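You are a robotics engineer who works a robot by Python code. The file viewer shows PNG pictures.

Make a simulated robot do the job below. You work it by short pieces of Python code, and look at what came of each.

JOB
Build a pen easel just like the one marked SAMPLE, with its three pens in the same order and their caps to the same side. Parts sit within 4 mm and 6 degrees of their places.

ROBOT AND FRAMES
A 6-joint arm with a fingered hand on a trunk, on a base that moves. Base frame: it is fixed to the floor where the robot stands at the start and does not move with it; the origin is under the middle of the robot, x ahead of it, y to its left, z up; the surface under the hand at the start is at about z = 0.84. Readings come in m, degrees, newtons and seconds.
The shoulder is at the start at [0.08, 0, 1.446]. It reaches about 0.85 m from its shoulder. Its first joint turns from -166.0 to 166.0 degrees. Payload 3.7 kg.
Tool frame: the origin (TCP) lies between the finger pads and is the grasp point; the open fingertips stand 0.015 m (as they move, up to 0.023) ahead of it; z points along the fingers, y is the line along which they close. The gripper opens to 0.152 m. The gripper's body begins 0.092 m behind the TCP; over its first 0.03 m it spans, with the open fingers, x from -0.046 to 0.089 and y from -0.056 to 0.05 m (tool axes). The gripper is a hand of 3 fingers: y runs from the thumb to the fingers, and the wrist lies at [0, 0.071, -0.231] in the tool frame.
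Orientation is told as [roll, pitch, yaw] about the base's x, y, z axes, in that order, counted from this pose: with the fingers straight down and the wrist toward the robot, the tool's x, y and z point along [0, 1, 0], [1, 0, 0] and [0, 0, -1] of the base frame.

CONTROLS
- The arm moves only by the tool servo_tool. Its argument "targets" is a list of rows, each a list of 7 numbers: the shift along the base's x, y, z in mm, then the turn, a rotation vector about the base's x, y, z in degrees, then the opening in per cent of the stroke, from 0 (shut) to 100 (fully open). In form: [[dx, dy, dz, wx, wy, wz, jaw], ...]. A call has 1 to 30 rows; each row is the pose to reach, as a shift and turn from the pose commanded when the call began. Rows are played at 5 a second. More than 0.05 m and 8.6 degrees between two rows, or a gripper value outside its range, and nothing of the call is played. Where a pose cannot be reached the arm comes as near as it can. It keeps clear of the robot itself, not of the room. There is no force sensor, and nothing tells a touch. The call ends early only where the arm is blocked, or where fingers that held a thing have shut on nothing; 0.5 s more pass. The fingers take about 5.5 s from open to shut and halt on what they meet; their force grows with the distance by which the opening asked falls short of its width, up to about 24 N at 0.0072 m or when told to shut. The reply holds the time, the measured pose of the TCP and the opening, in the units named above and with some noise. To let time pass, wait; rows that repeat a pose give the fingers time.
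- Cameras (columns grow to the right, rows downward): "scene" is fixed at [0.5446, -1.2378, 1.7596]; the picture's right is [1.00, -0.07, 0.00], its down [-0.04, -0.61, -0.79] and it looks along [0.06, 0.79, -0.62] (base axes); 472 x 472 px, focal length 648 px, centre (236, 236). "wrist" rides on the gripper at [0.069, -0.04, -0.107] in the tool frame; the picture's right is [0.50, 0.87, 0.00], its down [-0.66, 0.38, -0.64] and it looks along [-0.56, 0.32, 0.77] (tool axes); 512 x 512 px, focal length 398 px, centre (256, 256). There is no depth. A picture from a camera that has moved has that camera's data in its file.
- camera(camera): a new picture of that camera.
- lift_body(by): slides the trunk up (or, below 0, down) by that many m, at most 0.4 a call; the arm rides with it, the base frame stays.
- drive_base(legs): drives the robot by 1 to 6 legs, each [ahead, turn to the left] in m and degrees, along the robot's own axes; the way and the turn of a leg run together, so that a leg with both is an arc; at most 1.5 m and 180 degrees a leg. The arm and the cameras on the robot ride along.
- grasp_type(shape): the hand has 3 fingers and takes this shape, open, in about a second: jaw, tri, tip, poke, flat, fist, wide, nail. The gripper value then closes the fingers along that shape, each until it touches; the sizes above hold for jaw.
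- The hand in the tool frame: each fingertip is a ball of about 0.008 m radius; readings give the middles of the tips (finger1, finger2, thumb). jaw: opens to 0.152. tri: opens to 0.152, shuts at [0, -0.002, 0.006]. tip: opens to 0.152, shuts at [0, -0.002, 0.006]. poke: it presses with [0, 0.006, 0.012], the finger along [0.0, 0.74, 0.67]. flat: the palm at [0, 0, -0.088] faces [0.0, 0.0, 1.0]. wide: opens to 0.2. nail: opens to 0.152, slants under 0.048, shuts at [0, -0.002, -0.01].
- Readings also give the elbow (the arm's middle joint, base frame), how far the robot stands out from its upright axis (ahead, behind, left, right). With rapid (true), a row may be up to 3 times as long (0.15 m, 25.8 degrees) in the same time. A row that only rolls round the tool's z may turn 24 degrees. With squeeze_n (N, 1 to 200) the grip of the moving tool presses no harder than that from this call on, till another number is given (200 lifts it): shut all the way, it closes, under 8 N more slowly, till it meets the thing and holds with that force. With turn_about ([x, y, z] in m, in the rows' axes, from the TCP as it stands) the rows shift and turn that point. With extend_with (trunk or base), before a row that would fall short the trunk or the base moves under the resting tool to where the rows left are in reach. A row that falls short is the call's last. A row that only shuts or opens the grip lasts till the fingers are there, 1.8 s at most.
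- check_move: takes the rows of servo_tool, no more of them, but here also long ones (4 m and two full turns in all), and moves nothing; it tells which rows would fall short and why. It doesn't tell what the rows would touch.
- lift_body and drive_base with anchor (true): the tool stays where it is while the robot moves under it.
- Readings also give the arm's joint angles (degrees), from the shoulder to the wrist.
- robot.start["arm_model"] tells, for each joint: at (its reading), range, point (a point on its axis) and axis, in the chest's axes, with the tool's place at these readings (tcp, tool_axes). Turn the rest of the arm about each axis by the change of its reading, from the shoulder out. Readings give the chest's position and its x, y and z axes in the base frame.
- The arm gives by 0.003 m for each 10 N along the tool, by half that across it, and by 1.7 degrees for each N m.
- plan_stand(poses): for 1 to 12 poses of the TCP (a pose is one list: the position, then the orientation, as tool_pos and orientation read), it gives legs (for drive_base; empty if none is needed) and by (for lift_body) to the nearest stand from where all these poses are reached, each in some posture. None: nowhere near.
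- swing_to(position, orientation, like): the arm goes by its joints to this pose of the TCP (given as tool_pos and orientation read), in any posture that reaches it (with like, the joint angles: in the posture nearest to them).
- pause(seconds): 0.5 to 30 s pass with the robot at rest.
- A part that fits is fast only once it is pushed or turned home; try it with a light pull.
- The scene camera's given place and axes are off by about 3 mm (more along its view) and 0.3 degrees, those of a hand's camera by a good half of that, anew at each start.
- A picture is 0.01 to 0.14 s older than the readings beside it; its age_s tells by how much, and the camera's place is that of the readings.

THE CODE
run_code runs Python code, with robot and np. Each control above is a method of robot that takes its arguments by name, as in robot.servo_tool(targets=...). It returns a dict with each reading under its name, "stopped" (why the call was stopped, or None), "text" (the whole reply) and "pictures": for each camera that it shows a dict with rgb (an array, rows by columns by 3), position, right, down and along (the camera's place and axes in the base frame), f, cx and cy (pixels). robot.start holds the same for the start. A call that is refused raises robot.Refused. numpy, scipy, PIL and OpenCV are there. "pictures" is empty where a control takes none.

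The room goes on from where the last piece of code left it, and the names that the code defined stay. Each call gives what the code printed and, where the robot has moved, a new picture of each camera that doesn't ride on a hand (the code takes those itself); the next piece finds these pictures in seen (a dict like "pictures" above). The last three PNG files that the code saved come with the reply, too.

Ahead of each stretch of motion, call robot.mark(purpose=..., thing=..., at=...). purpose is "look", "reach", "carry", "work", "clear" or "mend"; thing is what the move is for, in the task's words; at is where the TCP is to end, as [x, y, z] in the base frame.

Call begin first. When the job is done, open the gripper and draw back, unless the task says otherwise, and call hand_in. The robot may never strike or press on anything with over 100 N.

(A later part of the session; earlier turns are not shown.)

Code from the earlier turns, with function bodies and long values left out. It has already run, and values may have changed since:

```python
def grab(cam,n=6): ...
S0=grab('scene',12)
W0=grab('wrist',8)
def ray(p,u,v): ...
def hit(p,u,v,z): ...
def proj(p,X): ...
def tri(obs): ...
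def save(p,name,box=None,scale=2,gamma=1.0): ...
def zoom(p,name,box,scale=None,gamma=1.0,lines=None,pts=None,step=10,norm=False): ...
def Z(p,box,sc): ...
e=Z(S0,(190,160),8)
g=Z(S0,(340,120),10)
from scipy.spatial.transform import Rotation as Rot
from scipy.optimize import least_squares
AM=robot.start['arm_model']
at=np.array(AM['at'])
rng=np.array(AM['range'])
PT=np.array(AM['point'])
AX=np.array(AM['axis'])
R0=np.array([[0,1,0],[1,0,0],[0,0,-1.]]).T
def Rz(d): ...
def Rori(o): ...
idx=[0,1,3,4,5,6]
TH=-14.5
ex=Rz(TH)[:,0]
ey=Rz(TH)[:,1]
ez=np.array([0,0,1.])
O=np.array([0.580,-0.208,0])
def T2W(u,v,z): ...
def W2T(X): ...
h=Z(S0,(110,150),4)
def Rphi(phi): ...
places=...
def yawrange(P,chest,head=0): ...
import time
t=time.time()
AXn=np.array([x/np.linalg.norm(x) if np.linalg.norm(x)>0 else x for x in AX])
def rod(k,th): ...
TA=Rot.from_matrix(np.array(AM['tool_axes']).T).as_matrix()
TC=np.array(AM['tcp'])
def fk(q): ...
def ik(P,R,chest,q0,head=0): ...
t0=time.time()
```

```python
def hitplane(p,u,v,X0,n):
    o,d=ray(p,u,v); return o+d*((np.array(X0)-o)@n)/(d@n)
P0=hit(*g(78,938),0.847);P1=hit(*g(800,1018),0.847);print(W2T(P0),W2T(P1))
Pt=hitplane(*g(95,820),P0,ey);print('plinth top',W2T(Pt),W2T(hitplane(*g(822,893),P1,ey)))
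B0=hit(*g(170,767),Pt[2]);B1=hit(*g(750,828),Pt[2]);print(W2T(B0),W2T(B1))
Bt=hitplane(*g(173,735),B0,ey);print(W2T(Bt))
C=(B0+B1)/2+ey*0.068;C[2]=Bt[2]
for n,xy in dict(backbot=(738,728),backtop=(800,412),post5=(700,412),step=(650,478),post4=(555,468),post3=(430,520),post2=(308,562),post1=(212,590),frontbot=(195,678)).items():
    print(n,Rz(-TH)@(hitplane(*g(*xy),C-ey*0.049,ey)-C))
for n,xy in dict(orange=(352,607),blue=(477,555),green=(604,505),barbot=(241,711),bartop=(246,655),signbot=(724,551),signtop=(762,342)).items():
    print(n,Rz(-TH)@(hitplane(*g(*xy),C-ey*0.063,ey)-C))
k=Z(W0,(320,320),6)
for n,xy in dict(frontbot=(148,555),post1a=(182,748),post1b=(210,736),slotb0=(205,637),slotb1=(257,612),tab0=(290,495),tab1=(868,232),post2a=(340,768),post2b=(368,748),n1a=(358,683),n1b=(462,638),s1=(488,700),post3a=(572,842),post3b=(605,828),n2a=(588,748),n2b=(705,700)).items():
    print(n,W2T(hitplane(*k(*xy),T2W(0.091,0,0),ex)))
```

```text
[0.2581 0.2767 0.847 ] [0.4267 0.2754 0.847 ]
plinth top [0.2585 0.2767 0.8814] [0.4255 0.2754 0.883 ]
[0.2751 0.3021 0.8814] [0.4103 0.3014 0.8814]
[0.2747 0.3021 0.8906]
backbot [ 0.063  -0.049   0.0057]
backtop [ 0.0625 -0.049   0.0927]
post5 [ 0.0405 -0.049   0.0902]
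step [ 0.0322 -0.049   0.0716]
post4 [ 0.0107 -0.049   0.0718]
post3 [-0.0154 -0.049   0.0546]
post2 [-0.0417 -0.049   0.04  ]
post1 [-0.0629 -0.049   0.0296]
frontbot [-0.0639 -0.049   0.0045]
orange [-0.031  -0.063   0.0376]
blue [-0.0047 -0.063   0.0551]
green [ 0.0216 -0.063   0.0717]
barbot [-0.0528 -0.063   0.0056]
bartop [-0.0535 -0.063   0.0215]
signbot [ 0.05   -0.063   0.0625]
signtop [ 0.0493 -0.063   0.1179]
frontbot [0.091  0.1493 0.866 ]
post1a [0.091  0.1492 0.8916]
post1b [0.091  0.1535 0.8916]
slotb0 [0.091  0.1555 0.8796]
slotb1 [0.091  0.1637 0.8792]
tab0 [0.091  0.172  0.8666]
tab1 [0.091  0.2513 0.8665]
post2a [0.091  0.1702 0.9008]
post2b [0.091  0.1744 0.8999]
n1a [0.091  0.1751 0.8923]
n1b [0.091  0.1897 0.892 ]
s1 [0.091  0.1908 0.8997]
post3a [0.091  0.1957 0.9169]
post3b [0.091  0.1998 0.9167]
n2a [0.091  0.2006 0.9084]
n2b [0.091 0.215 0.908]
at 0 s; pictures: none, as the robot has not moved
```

```python
WC=TA.T@(PT[5]-TC); print('wrist in tool',WC)
def seed(phi): return np.array([0,30,0,60,-40*np.sign(phi),-90,-np.clip(phi,-160,160)],float)
def margin(q): return min((q[idx]-rng[idx,0]).min(),(rng[idx,1]-q[idx]).min())
seq=[('s2',0.175,0.205,0.903,60),('s2hi',0.175,0.205,0.97,60),('B',0.006,-0.049,0.903,150),('Bhi',0.006,-0.049,0.98,150),
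('s1',0.091,0.218,0.903,180),('s1hi',0.091,0.218,0.97,180),('A',0.006,0.049,0.903,90),('Ahi',0.006,0.049,0.96,90),
('bar',-0.061,0.21,0.88,120),('barP',-0.048,0,0.92,120),('sign',0.015,0.21,0.90,120),('signP',0.054,0,1.03,120),
('or',0.057,-0.222,0.88,120),('gr',0,-0.222,0.88,120),('grP',0.025,0,0.98,120)]
def evalstand(su,sv,cz,seq,show=False):
    ch=T2W(su,sv,cz)-[0.08,0,0];ms=[]
    for n,u,v,z,phi in seq:
        q,er=ik(T2W(u,v,z),Rphi(phi),ch,seed(phi));m=margin(q) if er<0.3 else -er;ms.append(m)
        if show:print(n,np.round(q),round(m,1))
    return np.array(ms)
print('shoulder now',W2T([0.08,0,0]));print([s_[0] for s_ in seq])
for cz in(1.40,1.446,1.475):
  for su in(-0.40,-0.36,-0.33):
    for sv in(0.08,0.02):
        print(cz,su,sv,np.round(evalstand(su,sv,cz,seq)).astype(int))
```

```text
wrist in tool [-0.      0.0707 -0.2305]
shoulder now [-0.5362  0.0762  0.    ]
['s2', 's2hi', 'B', 'Bhi', 's1', 's1hi', 'A', 'Ahi', 'bar', 'barP', 'sign', 'signP', 'or', 'gr', 'grP']
1.4 -0.4 0.08 [-80 -59   6   4  12   9   8   0  11  23  16  12  29  22  17]
1.4 -0.4 0.02 [-96 -77  15  11  20  16   4 -22   8  18  14   8  33  27  13]
1.4 -0.36 0.08 [-48 -26   4   2  12   9   6 -14   8  22  12   8  24  17  14]
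1.4 -0.36 0.02 [-66 -45  14  10  21  16   0 -42   4  16   9   4  29  24  10]
1.4 -0.33 0.08 [-23   2   3   0  13  10   4 -24   5  22   9   6  20  14  13]
1.4 -0.33 0.02 [-42 -15  13   9  21  17 -10 -56   1  15   6   2  26  21   8]
1.446 -0.4 0.08 [-97 -73   8   5  14  11  16   7  19  32  23  19  36  26  25]
1.446 -0.4 0.02 [-112  -90   18   14   24   18   11    2   16   26   22   15   39   32
   20]
1.446 -0.36 0.08 [-66 -40   6   3  15  11  13   4  15  31  19  15  28  20  22]
1.446 -0.36 0.02 [-83 -58  17  12  24  19   8  -6  12  24  17  11  34  28  17]
1.446 -0.33 0.08 [-43 -16   4   2  16  12  11   2  12  31  16  13  24  17  21]
1.446 -0.33 0.02 [-61 -35  16  12  25  20   5 -18   8  24  13   9  30  24  16]
1.475 -0.4 0.08 [-109  -83   10    6   16   12   21   11   24   37   29   23   13   29
   29]
1.475 -0.4 0.02 [-123  -99   20   15   27   20   16    7   21   31   28   19   42   35
   25]
1.475 -0.36 0.08 [-79 -51   7   4  17  13  18   8  20  36  24  20  33  23  27]
1.475 -0.36 0.02 [-95 -69  19  14  27  21  12   3  17  29  22  16  38  30  22]
1.475 -0.33 0.08 [-57 -26   5   3  18  14  16   7  17  37  21  18  27  19  26]
1.475 -0.33 0.02 [-74 -45  18  13  28  22  10   1  13  29  18  14  34  27  21]
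at 0 s; pictures: none, as the robot has not moved
```

```python
seq2=[('s2',0.175,0.205,0.900,60),('s2hi',0.175,0.205,0.93,60),('B',0.006,-0.049,0.903,150),('Bhi',0.006,-0.049,0.94,150)]
for cz in(1.28,1.31,1.34,1.37):
  for su in(-0.37,-0.35,-0.33):
    for sv in(0.11,0.07):
        print(cz,su,sv,np.round(evalstand(su,sv,cz,seq2)).astype(int))
evalstand(-0.34,0.08,1.34,seq2,True)
for z in(0.15,0.2,0.25,0.3,0.35): print(z,W2T(hit(W0,238,0,z)),W2T(hit(W0,35,268,z)),W2T(hit(S0,151,470,z)))
print(W2T(hit(S0,101,417,.847)),W2T(hit(S0,113,428,.80)))
print(robot.plan_stand(poses=[list(T2W(u,v,z))+[0,0,phi+TH] for n,u,v,z,phi in seq2])['text'])
```

```text
1.28 -0.37 0.11 [-15  -5  -8 -11]
1.28 -0.37 0.07 [-19 -13   2   1]
1.28 -0.35 0.11 [-25 -58 -12 -15]
1.28 -0.35 0.07 [ -6 -26   1  -1]
1.28 -0.33 0.11 [-70 -96 -16 -19]
1.28 -0.33 0.07 [-58 -88   0  -4]
1.31 -0.37 0.11 [-22 -15  -6  -9]
1.31 -0.37 0.07 [-30 -19   3   2]
1.31 -0.35 0.11 [ -2 -25 -10 -13]
1.31 -0.35 0.07 [-11  -6   2   1]
1.31 -0.33 0.11 [-39 -70 -15 -17]
1.31 -0.33 0.07 [-17 -58   1   0]
1.34 -0.37 0.11 [-29 -22  -4  -7]
1.34 -0.37 0.07 [-40 -30   4   3]
1.34 -0.35 0.11 [-13  -2  -8 -11]
1.34 -0.35 0.07 [-24 -11   3   2]
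1.34 -0.33 0.11 [  0 -39 -13 -15]
1.34 -0.33 0.07 [ -6 -17   2   1]
1.37 -0.37 0.11 [-39 -29  -1  -4]
1.37 -0.37 0.07 [-49 -40   5   4]
1.37 -0.35 0.11 [-22 -13  -6  -9]
1.37 -0.35 0.07 [-32 -24   4   3]
1.37 -0.33 0.11 [ -4   0 -11 -13]
1.37 -0.33 0.07 [-17  -6   3   2]
s2 [  -4.   66.    0.    9.  -26. -106.  -41.] -12.6
s2hi [  -4.   68.    0.   11.  -27. -109.  -43.] -0.9
B [  33.    6.    0.  121.   -8.  -88. -171.] 1.4
Bhi [  33.    9.    0.  126.   -8.  -96. -172.] 0.3
0.15 [-0.1167  0.2109  0.15  ] [-0.0869 -0.7045  0.15  ] [-0.1912 -0.0531  0.15  ]
0.2 [-0.1198  0.2167  0.2   ] [-0.0916 -0.6466  0.2   ] [-0.1783 -0.0827  0.2   ]
0.25 [-0.1228  0.2226  0.25  ] [-0.0964 -0.5887  0.25  ] [-0.1654 -0.1123  0.25  ]
0.3 [-0.1259  0.2285  0.3   ] [-0.1012 -0.5308  0.3   ] [-0.1525 -0.1419  0.3   ]
0.35 [-0.129   0.2343  0.35  ] [-0.106  -0.4729  0.35  ] [-0.1396 -0.1715  0.35  ]
[-0.1225 -0.3853  0.847 ] [-0.1119 -0.3714  0.8   ]
legs: None
by: None
at 0 s; pictures: scene
```

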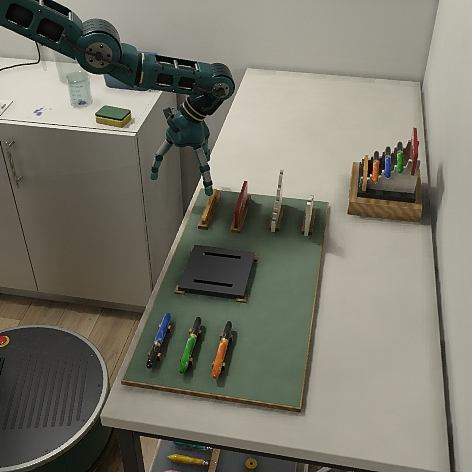

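```python
def RotA(ax,d): return Rot.from_rotvec(np.array(ax)*np.radians(d)).as_matrix()
def feas(P,R,ch,phi):
    q,er=ik(P,R,ch,seed(phi)); return (margin(q) if er<0.3 else -er),q
res=[];t0=time.time()
for phi in(60,-180,-120,0):
  for al in(-40,-30,-20,-10,0,10,20,30,40):
    Rp=RotA(ex,al)@Rphi(phi);Rq=Rz(90)@Rp;best=(-999,)
    for cz in(1.33,1.39,1.446):
      for su in(-0.40,-0.36):
        for sv in(0.0,0.08,0.16):
            ch=T2W(su,sv,cz)-[0.08,0,0]
            m=feas(T2W(0.172,0.205,0.90),Rp,ch,phi)[0]
            if m<0: continue
            m=min(m,feas(T2W(0.172,0.205,0.94),Rp,ch,phi)[0])
            for v in(-0.045,0.045):
                m2=min(m,*[feas(T2W(0.005,v,z),Rq,ch,phi+90)[0] for z in(.90,.94)])
                if m2>best[0]:best=(round(m2,1),cz,su,sv,v)
    print(phi,al,best)
print(time.time()-t0)
```

```text
60 -40 (-999,)
60 -30 (-999,)
60 -20 (-999,)
60 -10 (-999,)
60 0 (-999,)
60 10 (np.float64(-19.1), 1.33, -0.36, 0.16, 0.045)
60 20 (np.float64(-16.8), 1.33, -0.36, 0.16, 0.045)
60 30 (np.float64(-11.9), 1.33, -0.36, 0.16, 0.045)
60 40 (np.float64(-19.2), 1.33, -0.36, 0.08, -0.045)
-180 -40 (-999,)
-180 -30 (-999,)
-180 -20 (-999,)
-180 -10 (-999,)
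-180 0 (-999,)
-180 10 (-999,)
-180 20 (np.float64(-7.8), 1.446, -0.4, 0.16, 0.045)
-180 30 (np.float64(-13.4), 1.446, -0.36, 0.16, 0.045)
-180 40 (np.float64(-35.4), 1.446, -0.36, 0.08, 0.045)
-120 -40 (np.float64(-58.1), 1.39, -0.36, 0.16, 0.045)
-120 -30 (np.float64(-45.6), 1.446, -0.36, 0.16, -0.045)
-120 -20 (np.float64(-84.8), 1.446, -0.36, 0.08, 0.045)
-120 -10 (np.float64(-117.0), 1.446, -0.36, 0.16, -0.045)
-120 0 (np.float64(-126.4), 1.446, -0.36, 0.16, -0.045)
-120 10 (np.float64(-74.2), 1.39, -0.4, 0.16, -0.045)
-120 20 (np.float64(-94.0), 1.39, -0.36, 0.16, -0.045)
-120 30 (np.float64(-99.1), 1.39, -0.36, 0.08, -0.045)
-120 40 (np.float64(-164.0), 1.33, -0.36, 0.08, 0.045)
0 -40 (-999,)
0 -30 (-999,)
0 -20 (-999,)
0 -10 (-999,)
0 0 (-999,)
0 10 (-999,)
0 20 (-999,)
0 30 (-999,)
0 40 (-999,)
10.840601921081543
at 0 s; pictures: none, as the robot has not moved
```

```python
seq=[('s1',0.091,0.218,0.903,180),('s1hi',0.091,0.218,1.0,180),('B',0.006,-0.041,0.903,90),('Bhi',0.006,-0.041,0.99,90),
('s2_180',0.166,0.205,0.903,180),('s2_120',0.174,0.205,0.903,120),('A-90',0.006,0.041,0.903,-90),('A-90hi',0.006,0.041,0.99,-90),('A-150',0.006,0.049,0.903,-150),('Ahi',0.006,0.049,0.99,-150),
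('bar',-0.061,0.21,0.88,-120),('barP',-0.048,0,0.96,-120),('sign',0.015,0.21,0.90,-120),('signP',0.054,0,1.03,-120),
('or',0.057,-0.222,0.88,-120),('bl',-0.07,-0.222,0.88,-60),('gr',0,-0.222,0.88,120),('grP',0.025,0,0.98,120)]
print([s_[0] for s_ in seq])
for cz in(1.41,1.446,1.475):
  for su in(-0.39,-0.37,-0.35):
    for sv in(0.08,0.04):
        print(cz,su,sv,np.round(evalstand(su,sv,cz,seq)).astype(int))
```

```text
['s1', 's1hi', 'B', 'Bhi', 's2_180', 's2_120', 'A-90', 'A-90hi', 'A-150', 'Ahi', 'bar', 'barP', 'sign', 'signP', 'or', 'bl', 'gr', 'grP']
1.41 -0.39 0.08 [ 12   8  17   4  10 -19   4 -46  31  20  37   4  35   4 -18 -37  21  18]
1.41 -0.39 0.04 [ 18  12  14   1  17 -32   7 -30  25  18  31   7  35   6  25 -78  25  15]
1.41 -0.37 0.08 [ 13   8  16   3  10  -1   2 -56  31  18  37   2  34   2  -6 -64  19  16]
1.41 -0.37 0.04 [ 18  13  12  -2  16 -15   5 -39  25  18  30   6  33   4  24 -99  23  14]
1.41 -0.35 0.08 [ 13   9  16   2  10  35   0 -66  32  17  34   1  33  -2  25 -87  17  15]
1.41 -0.35 0.04 [  19   13   12   -8   16   20    4  -48   25   18   28    4   32    2
   20 -120   21   12]
1.446 -0.39 0.08 [ 14   9  23  10  13 -36  10 -19  35  26  41  10  42   9 -39  -2  24  24]
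1.446 -0.39 0.04 [ 21  14  19   6  22 -49  12  -4  28  21  35  13  39  11 -17 -17  28  21]
1.446 -0.37 0.08 [ 15  10  22   9  12 -19   8 -29  35  25  40   8  41   7 -24   1  22  23]
1.446 -0.37 0.04 [ 21  15  18   5  19 -32  11 -12  28  21  33  12  37   9  -2 -40  26  20]
1.446 -0.35 0.08 [ 15  10  21   8  12  -1   6 -38  35  24  39   7  40   5 -12 -23  19  22]
1.446 -0.35 0.04 [ 21  15  17   4  19 -17   9 -20  28  21  32  10  36   7  29 -59  24  18]
1.475 -0.39 0.08 [ 16  11  28  14  17 -52  15   1  38  29  45  14  47  13 -49 -18  28  29]
1.475 -0.39 0.04 [ 23  16  24  10 -14 -64  17   3  31  23  38  18  42  15 -33   9  32  26]
1.475 -0.37 0.08 [ 17  11  27  13  15 -35  13  -7  38  29  44  13  46  11 -42  -8  25  28]
1.475 -0.37 0.04 [ 23  16  23   9  25 -48  16   2  31  23  37  16  40  13 -20   2  29  24]
1.475 -0.35 0.08 [ 17  11  26  12  14 -19  11 -16  38  30  43  11  44   9 -28   8  22  27]
1.475 -0.35 0.04 [ 24  17  22   8  22 -32  14   0  31  23  35  15  39  11  -6 -11  27  23]
at 0 s; pictures: none, as the robot has not moved
```

```python
from scipy.interpolate import PchipInterpolator
# state vector: u,v,z (tray frame), phi, pitch (about tray v; + = fingers point away from robot), roll (about tray u), jaw
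def pose(s): return T2W(*s[:3]), RotA(ex,s[5])@RotA(ey,-s[4])@Rphi(s[3])
CMD=np.r_[W2T(robot.start['tool_pos']),14.5,0,0,100.]
LAST=robot.start
def path(wps,vmax=0.03,wmax=7.5,jmax=6,start=None):
    W=np.array([CMD if start is None else start]+[np.array(w,float) for w in wps])
    def cost(D): return np.maximum.reduce([np.linalg.norm(D[:,:3],axis=1)/vmax,np.linalg.norm(D[:,3:6],axis=1)/wmax,np.abs(D[:,6])/jmax])
    t=np.r_[0,np.cumsum(np.maximum(cost(np.diff(W,axis=0)),.3))]
    f=PchipInterpolator(t,W);tt=np.linspace(0,t[-1],600);S=f(tt)
    c=np.r_[0,np.cumsum(cost(np.diff(S,axis=0))+1e-9)]
    n=max(1,int(np.ceil(c[-1]+(0.9 if c[-1]>1 else 0))))
    w=np.ones(n)
    if n>2: w[0]=w[-1]=.55
    return f(np.interp(np.cumsum(w)/w.sum()*c[-1],c,tt))
def rows(S):
    P0,Ra=pose(CMD);out=[];prev=np.zeros(3)
    for s in S:
        P,R=pose(s);rv=np.degrees(Rot.from_matrix(R@Ra.T).as_rotvec());n=np.linalg.norm(rv)
        if n>1e-6:
            alt=rv*(n-360)/n
            if np.linalg.norm(alt-prev)<np.linalg.norm(rv-prev): rv=alt
        prev=rv;out.append([float(x) for x in np.r_[(P-P0)*1000,rv,np.clip(s[6],0,100)]])
    return out
def state(r,near=None):
    R=Rz(-TH)@Rori(r['orientation'])@R0.T
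    a_,b_,c_=Rot.from_matrix(R).as_euler('zyx',degrees=True)
    near=CMD[3] if near is None else near
    return np.r_[W2T(r['tool_pos']),a_+360*np.round((near-a_)/360),-b_,c_,r['finger_gap']/0.152*100]
def dry(S,show=True):
    q=np.array(LAST['joint angles']);ch=np.array(LAST['chest position']);cx=LAST['chest axes'][0];hd=np.degrees(np.arctan2(cx[1],cx[0]));ms=[]
    for s in S:
        q,er=ik(*pose(s),ch,q,hd);ms.append(round(margin(q) if er<.3 else -er))
    if show: print(len(S),'margins',ms,'end',np.round(q))
    return min(ms)
def report(r):
    print('t',r['time'],'stopped',r['stopped'],'\n cmd ',CMD,'\n meas',state(r),'\n tips',r['fingertips'],'gap',r['finger_gap'],'q',r['joint angles'],'chest',r['chest position'])
def go(S,quiet=False,**kw):
    global CMD,LAST
    S=np.atleast_2d(np.array(S,float));nc=int(np.ceil(len(S)/30))
    for part in np.array_split(S,nc):
        r=robot.servo_tool(targets=rows(part),**kw);LAST=r;CMD=part[-1].copy()
        if r['stopped']: print(r['text']);report(r);raise RuntimeError('stopped')
    if not quiet: report(r)
    return r
pre=W2T([0.514,0.21,1.015])
S=path([[CMD[0]+0.004,CMD[1]+0.02,0.95,55,10,0,84],[(CMD[0]+pre[0])/2,(CMD[1]+pre[1])/2,0.99,115,6,0,58],[*pre,200,0,0,30]])
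dry(S);print(robot.check_move(targets=rows(S))['text'])
```

```text
26 margins [-19, -37, -47, -51, -50, -47, -42, -37, -31, -24, -16, -6, 1, 4, 7, 10, 13, 16, 19, 21, 24, 27, 29, 23, 17, 13] end [ -29.   24.    0.   95.  -15.  -82. -159.]
would fall short: row 2, 3, 4, 5, 6, 7, 8, 9, 10, 11, 12, 13, 14, 15, 16, 17, 18, 19 (row 2: joint 5 at its end (1 is at the shoulder); short by 0.007 m and 8.0 degrees; another posture of the arm reaches the last pose; with extend_with the robot looks for a place from which the rows are in reach)
fingertips at the last pose, as now bent (base frame): [[0.48, 0.133, 1.009], [0.466, 0.278, 1.009], [0.598, 0.218, 1.009]]
at 0 s; pictures: scene
```

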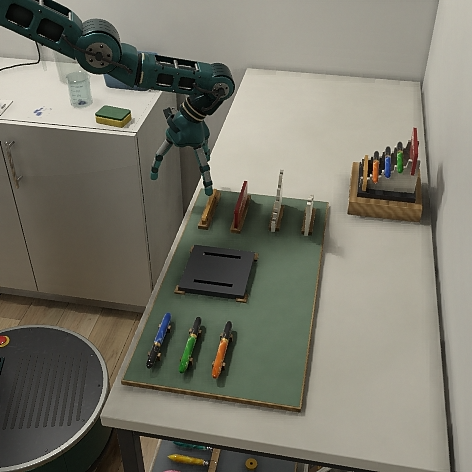

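```python
def chest():
    cx=LAST['chest axes'][0];return np.array(LAST['chest position']),np.degrees(np.arctan2(cx[1],cx[0]))
def q2s(q,jaw,near):
    ch,hd=chest();p,r,_,_=fk(q);P=ch+Rz(hd)@p;R=Rz(-TH)@Rz(hd)@r@R0.T
    a_,b_,c_=Rot.from_matrix(R).as_euler('zyx',degrees=True)
    return np.r_[W2T(P),a_+360*np.round((near-a_)/360),-b_,c_,jaw]
def s2q(s,q0=None):
    ch,hd=chest();q,er=ik(*pose(np.array(s,float)),ch,seed(s[3]) if q0 is None else q0,hd)
    if er>.5: print('ik err',er,s)
    return q
def jway(s0,s1,n=8,q0=None):
    qa,qb=s2q(s0,q0),s2q(s1);out=[];near=s0[3]
    for t in np.linspace(0,1,n+1)[1:-1]:
        s=q2s(qa+(qb-qa)*t,s0[6]+(s1[6]-s0[6])*t,near);near=s[3];out.append(s)
    return out+[np.array(s1,float)]
Wp=jway(CMD,[*pre,200,0,0,30],8,at);print(np.array(Wp))
S=path(Wp);dry(S);print(robot.check_move(targets=rows(S))['text'])
```

```text
ik err 2.480765982382022 [ -0.1161   0.2583   0.9224  14.5      0.       0.     100.    ]
[[ -0.1012   0.3144   0.9241  35.171    4.1748  14.0001  91.25  ]
 [ -0.1039   0.3625   0.9355  57.8362   2.6176  25.547   82.5   ]
 [ -0.1193   0.3979   0.9502  81.081   -2.9146  32.615   73.75  ]
 [ -0.1414   0.418    0.9637 104.845   -9.8892  33.8804  65.    ]
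 [ -0.1625   0.4233   0.9743 129.7168 -15.258   29.1853  56.25  ]
 [ -0.1759   0.4169   0.9834 155.2994 -16.1431  19.9605  47.5   ]
 [ -0.1778   0.4036   0.9951 179.455  -10.9378   9.2897  38.75  ]
 [ -0.1686   0.3882   1.015  200.       0.       0.      30.    ]]
29 margins [0, 1, 3, 4, 5, 7, 8, 9, 10, 12, 13, 14, 15, 16, 18, 19, 20, 21, 22, 23, 24, 26, 27, 28, 29, 29, 23, 16, 13] end [ -29.   24.    0.   95.  -15.  -82. -159.]
every row is in reach
fingertips at the last pose, as now bent (base frame): [[0.48, 0.133, 1.009], [0.466, 0.278, 1.009], [0.598, 0.218, 1.009]]
at 0 s; pictures: scene
```

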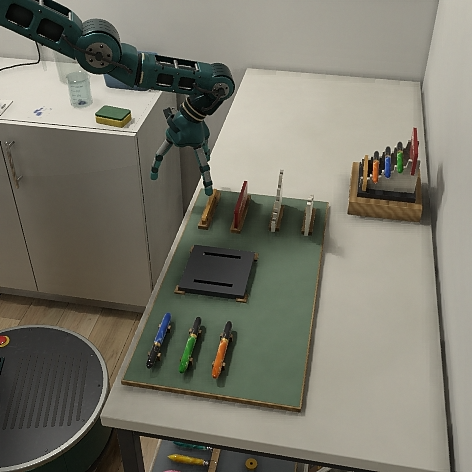

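```python
def relax(s,q0,m=4,wp=400,wz=1500):
    lo=rng[idx,0]+m;hi=rng[idx,1]-m;lo[2]=18
    def f(x):
        q=np.zeros(7);q[idx]=x;d=q2s(q,s[6],s[3])-s
        return d[:6]*[wp,wp,wz,3,1,1]
    r=least_squares(f,np.clip(np.array(q0)[idx],lo+1,hi-1),bounds=(lo,hi));q=np.zeros(7);q[idx]=r.x
    return q2s(q,s[6],s[3]),q
def relaxed(wps,every=3,m=4,**kw):
    S=path(wps);q=np.array(LAST['joint angles']);out=[]
    for i in np.round(np.linspace(-1,len(S)-1,int(np.ceil(len(S)/every))+1)).astype(int)[1:-1]:
        s,q=relax(S[i],q,m=m,**kw);out.append(s)
    return out+[S[-1]]
Wp=relaxed([[*pre,200,0,0,30]]);print(np.array(Wp))
S=path(Wp);dry(S);print(robot.check_move(targets=rows(S))['text'])
```

```text
[[ -0.1104   0.2762   0.9308  33.4034   0.645    0.7352  92.8884]
 [ -0.1166   0.2917   0.942   55.6438  -1.791   -0.0894  84.5219]
 [ -0.1263   0.3075   0.9536  77.603   -4.4977  -3.5977  76.1554]
 [ -0.1246   0.3248   0.964  100.2055  -3.0404  -1.9603  67.7888]
 [ -0.1444   0.3284   0.9724 114.6404  -0.      -0.      62.2112]
 [ -0.1507   0.3439   0.9835 136.8118   0.      -0.      53.8446]
 [ -0.1569   0.3594   0.9945 158.9831  -0.       0.      45.4781]
 [ -0.1632   0.375    1.0056 181.1544  -0.      -0.      37.1116]
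 [ -0.1686   0.3882   1.015  200.       0.       0.      30.    ]]
26 margins [1, 3, 4, 4, 5, 4, 5, 0, 4, 3, 3, 4, 4, 5, 7, 10, 13, 16, 19, 22, 25, 27, 29, 24, 17, 13] end [ -29.   24.    0.   95.  -15.  -82. -159.]
every row is in reach
fingertips at the last pose, as now bent (base frame): [[0.48, 0.133, 1.009], [0.466, 0.278, 1.009], [0.598, 0.218, 1.009]]
at 0 s; pictures: scene
```

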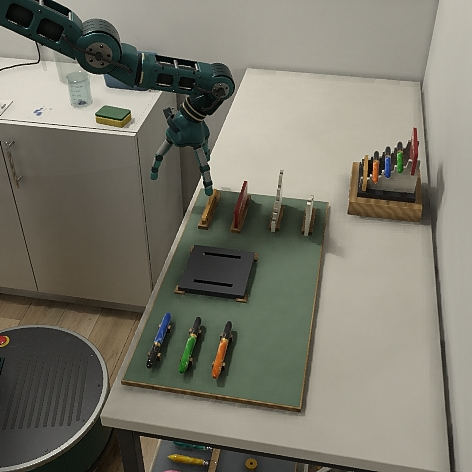

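```python
S2=path([[-0.104,0.28,0.930,40,0,0,90],[-0.108,0.315,0.953,90,-1.5,0,71],[-0.145,0.355,0.99,150,0,0,49],[*pre,200,0,0,30]])
if dry(S2)>=1 and 'every row' in robot.check_move(targets=rows(S2))['text']: S=S2;print('smooth')
robot.mark(purpose='reach',thing='first side plate of the easel',at=[float(x) for x in T2W(0.091,0.218,0.903)])
go(S)
W1=grab('wrist',4);W1['r']=LAST;S1=grab('scene',4);S1['r']=LAST;W0['r']=robot.start;S0['r']=robot.start
save(W1,'a.png');print(LAST['text'])
```

```text
26 margins [4, -6, -10, -11, -10, -9, -16, 0, 7, 6, 6, 7, 8, 10, 11, 13, 16, 18, 21, 23, 25, 28, 30, 23, 17, 13] end [ -29.   24.    0.   95.  -15.  -82. -159.]
t 5.7 stopped None 
 cmd  [ -0.1686   0.3882   1.015  200.       0.       0.      30.    ] 
 meas [ -0.1681   0.3869   1.0154 199.9001   0.1881   0.0681  29.0789] 
 tips [[0.025, 0.0139, 0.0058], [-0.0249, 0.0131, 0.0057], [0.0, -0.0314, 0.0057]] gap 0.0442 q [-29.1, 23.9, 0.0, 95.1, -15.1, -81.7, -159.3] chest [0.001, -0.0003, 1.4471]
time: 5.7
tool_pos: [0.5141, 0.2087, 1.0154]
orientation: [0.0, 0.2, -174.6]
finger_gap: 0.0442
shape: jaw
fingertips: [[0.025, 0.0139, 0.0058], [-0.0249, 0.0131, 0.0057], [0.0, -0.0314, 0.0057]]
joint angles: [-29.1, 23.9, 0.0, 95.1, -15.1, -81.7, -159.3]
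elbow: [0.2271, 0.0844, 1.1528]
joints allow a turn about the tool's z of: [80.0, -10.0]
trunk travel left (down, up): [-0.806, 0.034]
robot x, y, heading: [-0.0006, 0.0019, -0.3]
stands out: [0.589, 0.268, 0.304, 0.304]
chest position: [0.001, -0.0003, 1.4471]
chest axes: [[1.0, 0.0, 0.0], [0.0, 1.0, 0.0001], [0.0, -0.0001, 1.0]]
at 6 s; pictures: scene, a.png
```

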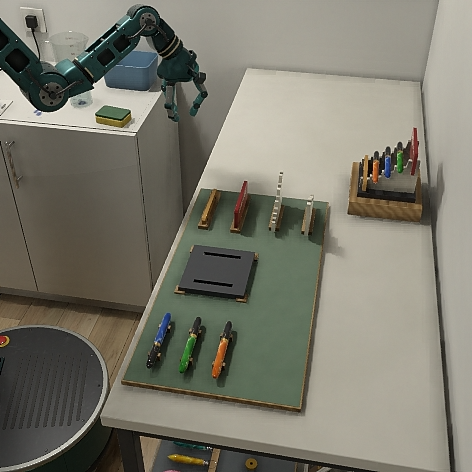

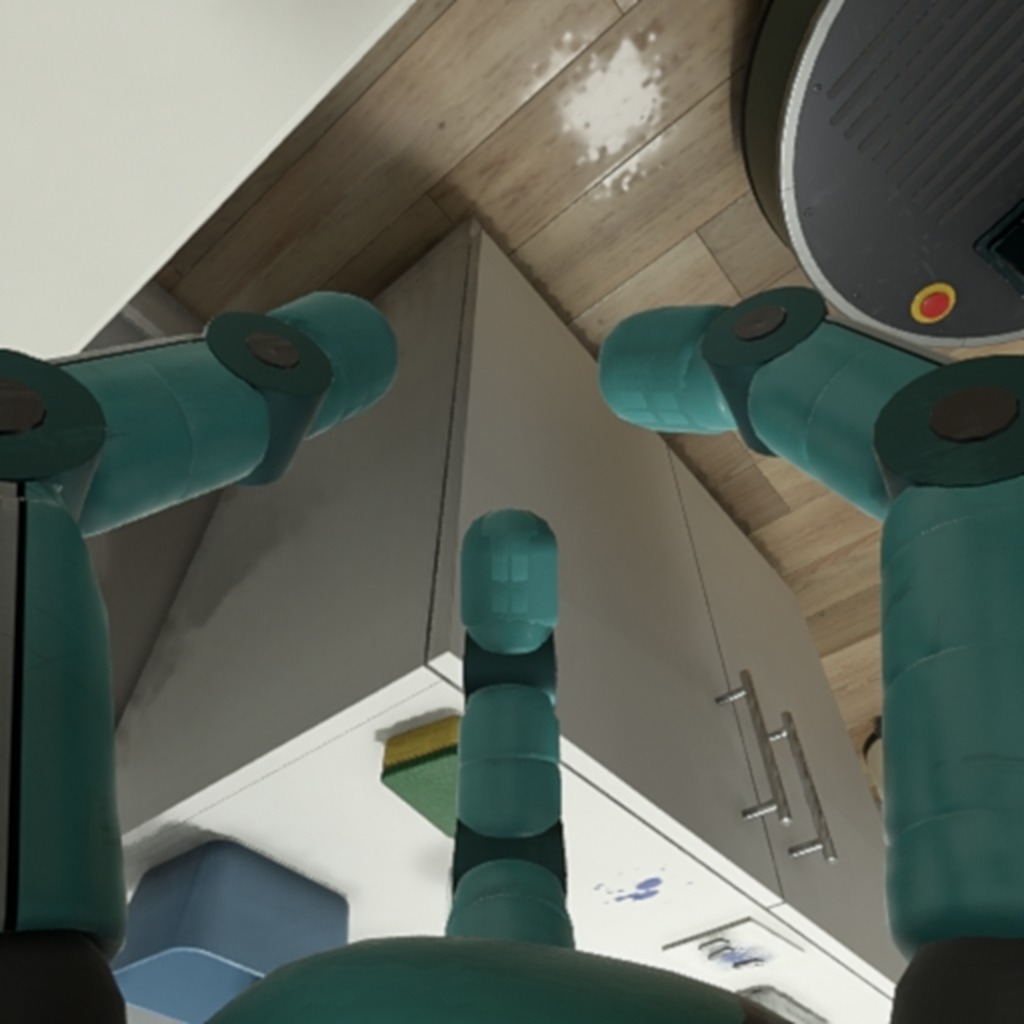

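```python
r=robot.drive_base(legs=[[0.168,-22]]);LAST=r;print(r['text'])
CMD=state(r,180);CMD[6]=30;print(CMD)
VIEWS={}
def snap(name,scene=True):
    W=grab('wrist',4);W['r']=LAST;W['cmd']=CMD.copy();VIEWS[name]=W
    if scene: Sx=grab('scene',4);Sx['r']=LAST;VIEWS['S'+name]=Sx
    return W
VIEWS['0']=W0;VIEWS['1']=W1
W2=snap('2');save(W2,'a.png')
```

```text
time: 7.8
tool_pos: [0.7208, -0.0313, 1.0137]
orientation: [0.1, 0.1, 163.4]
finger_gap: 0.0459
shape: jaw
fingertips: [[0.0274, 0.015, 0.0063], [-0.0278, 0.0152, 0.0053], [0.0, -0.0314, 0.0057]]
joint angles: [-29.1, 24.0, 0.0, 95.1, -15.2, -81.7, -159.2]
elbow: [0.4075, -0.0387, 1.1503]
trunk travel left (down, up): [-0.807, 0.033]
robot x, y, heading: [0.1601, -0.0323, -21.9]
stands out: [0.59, 0.268, 0.304, 0.304]
chest position: [0.1644, -0.0324, 1.4471]
chest axes: [[0.9267, -0.3757, -0.0017], [0.3757, 0.9267, 0.0004], [0.0015, -0.001, 1.0]]
[  0.0921   0.2063   1.0137 177.8998   0.0963  -0.1036  30.    ]
at 8 s; pictures: scene, a.png
```

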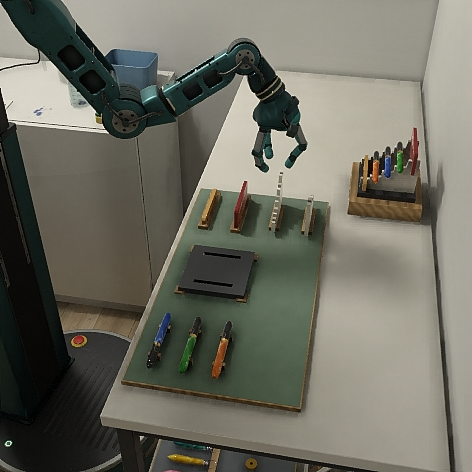

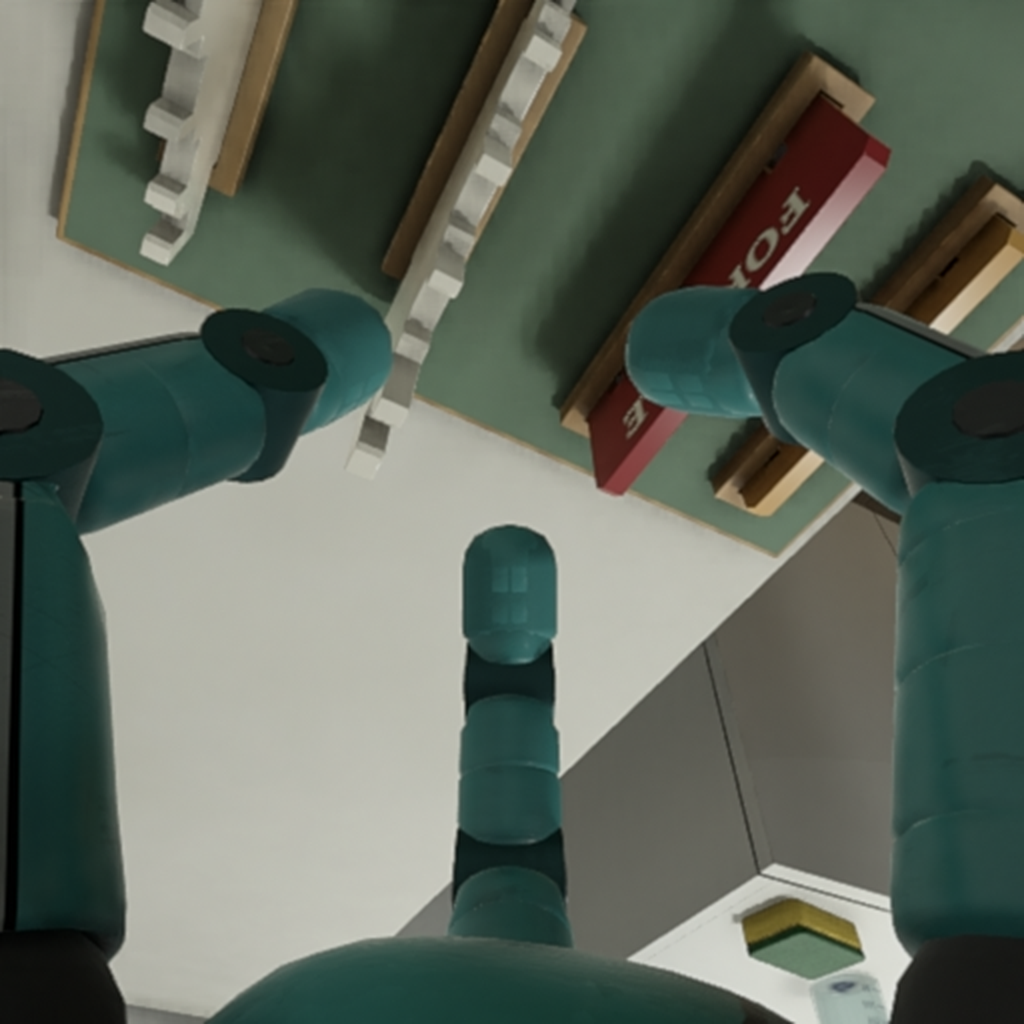

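```python
zoom(W2,'a.png',(160,0,310,250),5,0.9)
zoom(W2,'b.png',(270,10,512,290),4,0.8)
zoom(W2,'c.png',(20,0,160,150),7,0.9)
```

```text
a.png (160, 0, 310, 250) 5
b.png (270, 10, 512, 290) 4
c.png (20, 0, 160, 150) 7
at 8 s; pictures: a.png, b.png, c.png
```

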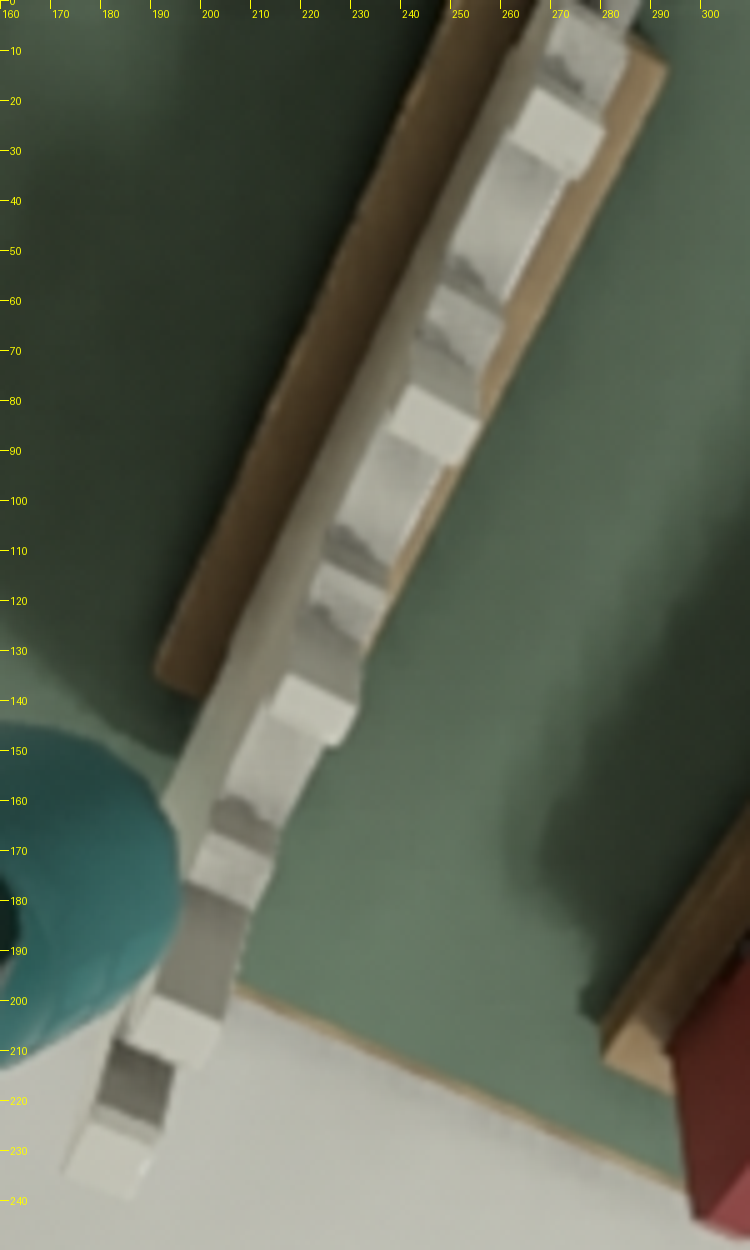

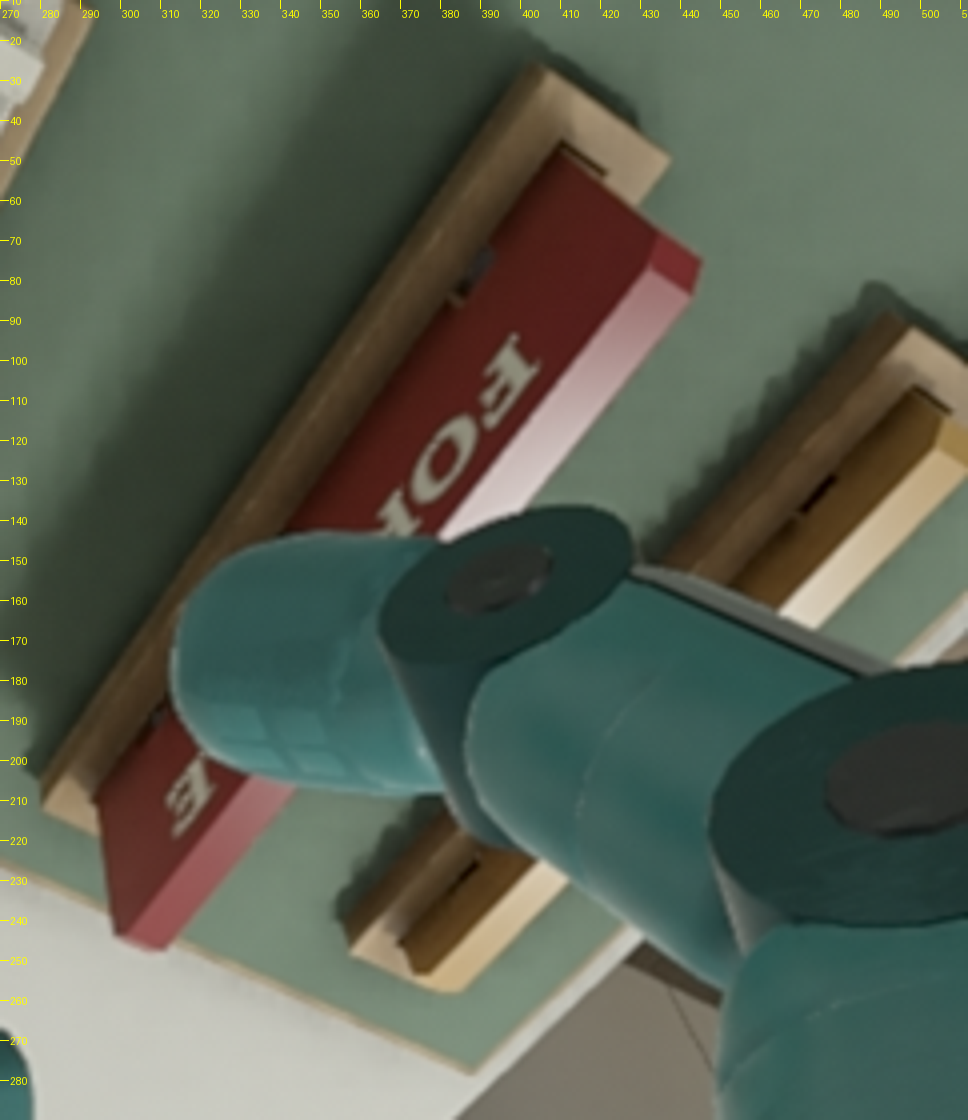

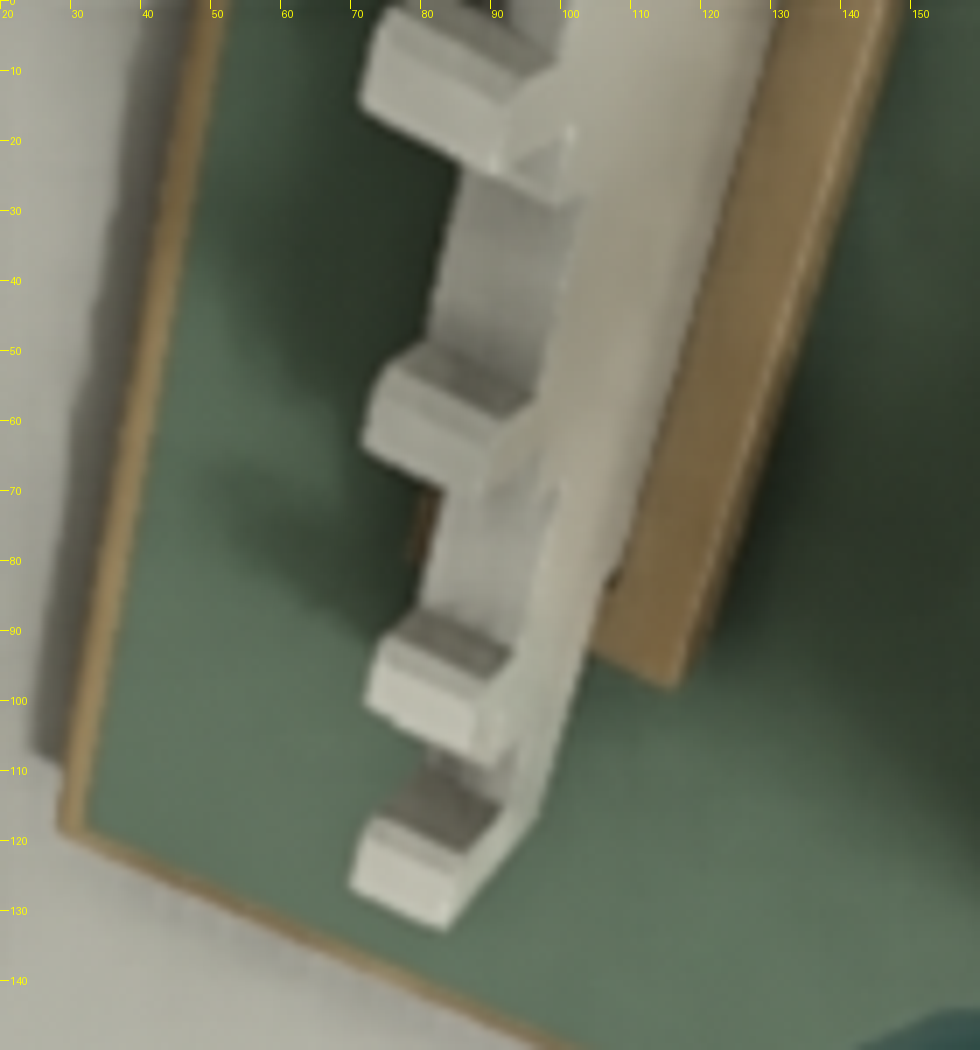

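```python
VIEWS['S']=S0
def ZZ(n,box,sc): return lambda x,y:(n,box[0]+x/sc,box[1]+y/sc)
c0=ZZ('0',(160,60),3);k0=ZZ('0',(320,320),6);b0=ZZ('0',(40,340),5);a2=ZZ('2',(160,0),5);b2=ZZ('2',(270,10),4);c2=ZZ('2',(20,0),7);aS=ZZ('S',(168,236),10);eS=ZZ('S',(190,160),8)
OBS={'tray':[c0(577,105),b2(470,1065)],'barrack++':[c0(683,443),b2(349,952)],'signrack++':[c0(895,672),b2(43,808)],'barslot++':[c0(628,440),b2(398,942)],
'signtop+-':[c0(380,1126),b2(650,266)],'signtop--':[c0(362,1114),b2(693,296)],'signtop-+':[k0(850,152),b2(160,953),eS(435,168)],'signtop++':[k0(900,178),b2(122,941),eS(459,170)],
'bartop++':[c0(620,510),b2(420,978)],'bartop+-':[c0(124,851),b2(938,449)],
'post2+-':[k0(375,788),a2(540,87)],'post2--':[k0(340,768),a2(605,125)],'post3+-':[k0(603,861),a2(417,383)],'post3--':[k0(572,842),a2(482,417)],
'signrack--':[b2(672,160),eS(324,556)],'signrack+-':[b2(548,68),eS(403,563)],'tray++':[c2(57,829),eS(1113,341)],
'corner-+':[aS(260,90),b0(408,190)],'A-+':[aS(360,156),b0(482,316)],'A--':[aS(352,186),b0(456,335)],'A++':[aS(730,203),b0(872,487)],'A+-':[aS(724,231),b0(845,501)],
'B-+':[aS(263,430),b0(193,507)],'B--':[aS(256,460),b0(172,522)],'B++':[aS(649,482),b0(570,642)],'B+-':[aS(640,512),b0(545,655)]}
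def corr(p,d):
    R=np.array([p['right'],p['down'],p['along']]).T;R2=R@Rot.from_rotvec(np.radians(d[3:6])).as_matrix()
    q=dict(p);q['position']=p['position']+R@d[:3]/1000;q['right'],q['down'],q['along']=R2.T;return q
def BA(OBS):
    vs=sorted({o[0] for v in OBS.values() for o in v}-{'S'});names=list(OBS)
    X0=np.array([tri([(VIEWS[n],u,v) for n,u,v in OBS[k_]])[0] for k_ in names])
    def cams(x):
        C={n:corr(VIEWS[n],x[:6]+x[12+6*i:18+6*i]) for i,n in enumerate(vs)};C['S']=corr(S0,x[6:12]);return C
    m=12+6*len(vs)
    def f(x):
        C=cams(x);X=X0+x[m:].reshape(-1,3)/1000
        r=[x[:6]/[2,2,2,.2,.2,.2],x[6:12]/[3,3,5,.3,.3,.3],x[12:m]/np.tile([.3,.3,.3,.06,.06,.06],len(vs))]
        for k_,P in zip(names,X):
            for n,u,v in OBS[k_]: r.append((proj(C[n],P)-[u,v])/(.4 if n=='S' else .6))
        return np.concatenate(r)
    r=least_squares(f,np.zeros(m+X0.size),loss='soft_l1',f_scale=2);x=r.x
    sd=np.sqrt(np.diag(np.linalg.inv(r.jac.T@r.jac)))
    print('handeye',x[:6],sd[:6],'\nscene',x[6:12]);C=cams(x)
    for i,(k_,P) in enumerate(zip(names,X0+x[m:].reshape(-1,3)/1000)): print(k_,W2T(P),np.round(sd[m+3*i:m+3*i+3],1),[list(np.round(proj(C[n],P)-[u,v],1).tolist()) for n,u,v in OBS[k_]])
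    return x,C
xb,CAM=BA(OBS)
```

```text
handeye [-0.5665  1.1665  0.4971  0.0685  0.1436  0.0674] [0.8754 1.4923 1.5939 0.16   0.1585 0.1623] 
scene [ 0.3595  1.4493 -1.539  -0.1901  0.2187  0.1092]
tray [-0.099   0.3014  0.85  ] [0.6 0.5 2.6] [[0.1, -0.0], [0.2, -0.1]]
barrack++ [-0.0458  0.2812  0.8612] [0.5 0.5 2.5] [[0.1, -0.0], [0.1, -0.1]]
signrack++ [0.0293 0.2804 0.8613] [0.6 0.5 2.5] [[-0.1, 0.0], [-0.1, 0.1]]
barslot++ [-0.053   0.2749  0.8611] [0.6 0.5 2.5] [[-0.4, 0.0], [-0.5, 0.3]]
signtop+- [0.0207 0.1472 0.9083] [0.5 0.6 2.3] [[0.2, -0.1], [0.2, -0.0]]
signtop-- [0.0136 0.1476 0.9085] [0.6 0.6 2.3] [[-0.9, 0.2], [-0.6, 0.1]]
signtop-+ [0.0143 0.2703 0.9082] [0.5 0.5 2.3] [[0.2, -0.0], [0.3, -0.3], [0.0, -0.2]]
signtop++ [0.0213 0.2714 0.9077] [0.5 0.5 2.3] [[0.2, -0.0], [0.3, -0.4], [-0.0, -0.2]]
bartop++ [-0.0532  0.2702  0.8764] [0.7 0.5 2.5] [[0.9, -0.1], [2.1, -0.7]]
bartop+- [-0.0547  0.1479  0.8768] [0.6 0.7 2.4] [[0.2, -0.1], [0.2, -0.0]]
post2+- [0.1061 0.1651 0.8979] [0.7 0.6 2.4] [[-0.3, 0.0], [-0.1, 0.1]]
post2-- [0.0988 0.165  0.8977] [0.7 0.6 2.4] [[-0.3, 0.1], [-0.2, 0.1]]
post3+- [0.1061 0.1909 0.9141] [0.7 0.6 2.4] [[-0.2, 0.0], [-0.1, 0.1]]
post3-- [0.099  0.1909 0.9141] [0.7 0.6 2.3] [[-0.7, 0.1], [-0.4, 0.2]]
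signrack-- [0.0052 0.1369 0.862 ] [0.8 0.7 2.6] [[-0.0, -0.0], [-0.1, -0.1]]
signrack+- [0.0297 0.1363 0.8624] [0.8 0.7 2.7] [[0.2, 0.2], [0.6, 0.3]]
tray++ [0.2184 0.3029 0.8478] [1.5 1.6 3.4] [[-0.0, 0.0], [-0.0, 0.0]]
corner-+ [-0.0619  0.0638  0.8651] [0.8 1.3 2.4] [[0.1, -0.0], [-0.1, -0.0]]
A-+ [-0.0356  0.0439  0.8663] [0.8 1.4 2.4] [[-0.1, 0.0], [0.1, 0.0]]
A-- [-0.0348  0.0349  0.8655] [0.8 1.4 2.4] [[0.1, -0.0], [-0.1, -0.0]]
A++ [0.0454 0.0427 0.8658] [0.9 1.3 2.4] [[-0.3, 0.1], [0.3, 0.1]]
A+- [0.046  0.0344 0.8652] [0.9 1.3 2.4] [[-0.1, 0.0], [0.1, 0.0]]
B-+ [-0.036  -0.0457  0.8661] [1.  1.6 2.4] [[-0.0, 0.0], [0.0, 0.0]]
B-- [-0.0355 -0.0545  0.8656] [1.  1.6 2.4] [[-0.0, 0.0], [0.0, 0.0]]
B++ [ 0.0448 -0.0468  0.8657] [1.  1.5 2.4] [[-0.1, 0.0], [0.1, 0.0]]
B+- [ 0.0448 -0.0556  0.8655] [1.  1.5 2.4] [[0.1, -0.0], [-0.1, -0.0]]
at 8 s; pictures: none, as the robot has not moved
```

```python
S=path([[0.0985,0.2150,0.975,179.5,0,0,30],[0.0985,0.2160,0.897,179.5,0,0,26]],vmax=0.022);dry(S)
robot.mark(purpose='reach',thing='first side plate of the easel',at=[float(x) for x in T2W(*S[-1,:3])])
go(S);W3=snap('3');save(W3,'a.png');zoom(VIEWS['S3'],'b.png',(230,130,330,250))
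```

```text
7 margins [13, 14, 15, 16, 17, 18, 19] end [ -30.   23.    0.   71.  -17.  -57. -153.]
t 9.6 stopped None 
 cmd  [  0.0985   0.216    0.897  179.5      0.       0.      26.    ] 
 meas [  0.0961   0.2159   0.898  179.1998   0.0986  -0.1014  26.9737] 
 tips [[0.0243, 0.0138, 0.0058], [-0.0243, 0.0134, 0.0062], [-0.0003, -0.0278, 0.0061]] gap 0.041 q [-29.8, 22.3, 0.0, 72.0, -17.4, -57.9, -152.5] chest [0.1632, -0.0314, 1.4463]
b.png (230, 130, 330, 250) 9
at 10 s; pictures: scene, a.png, b.png
```

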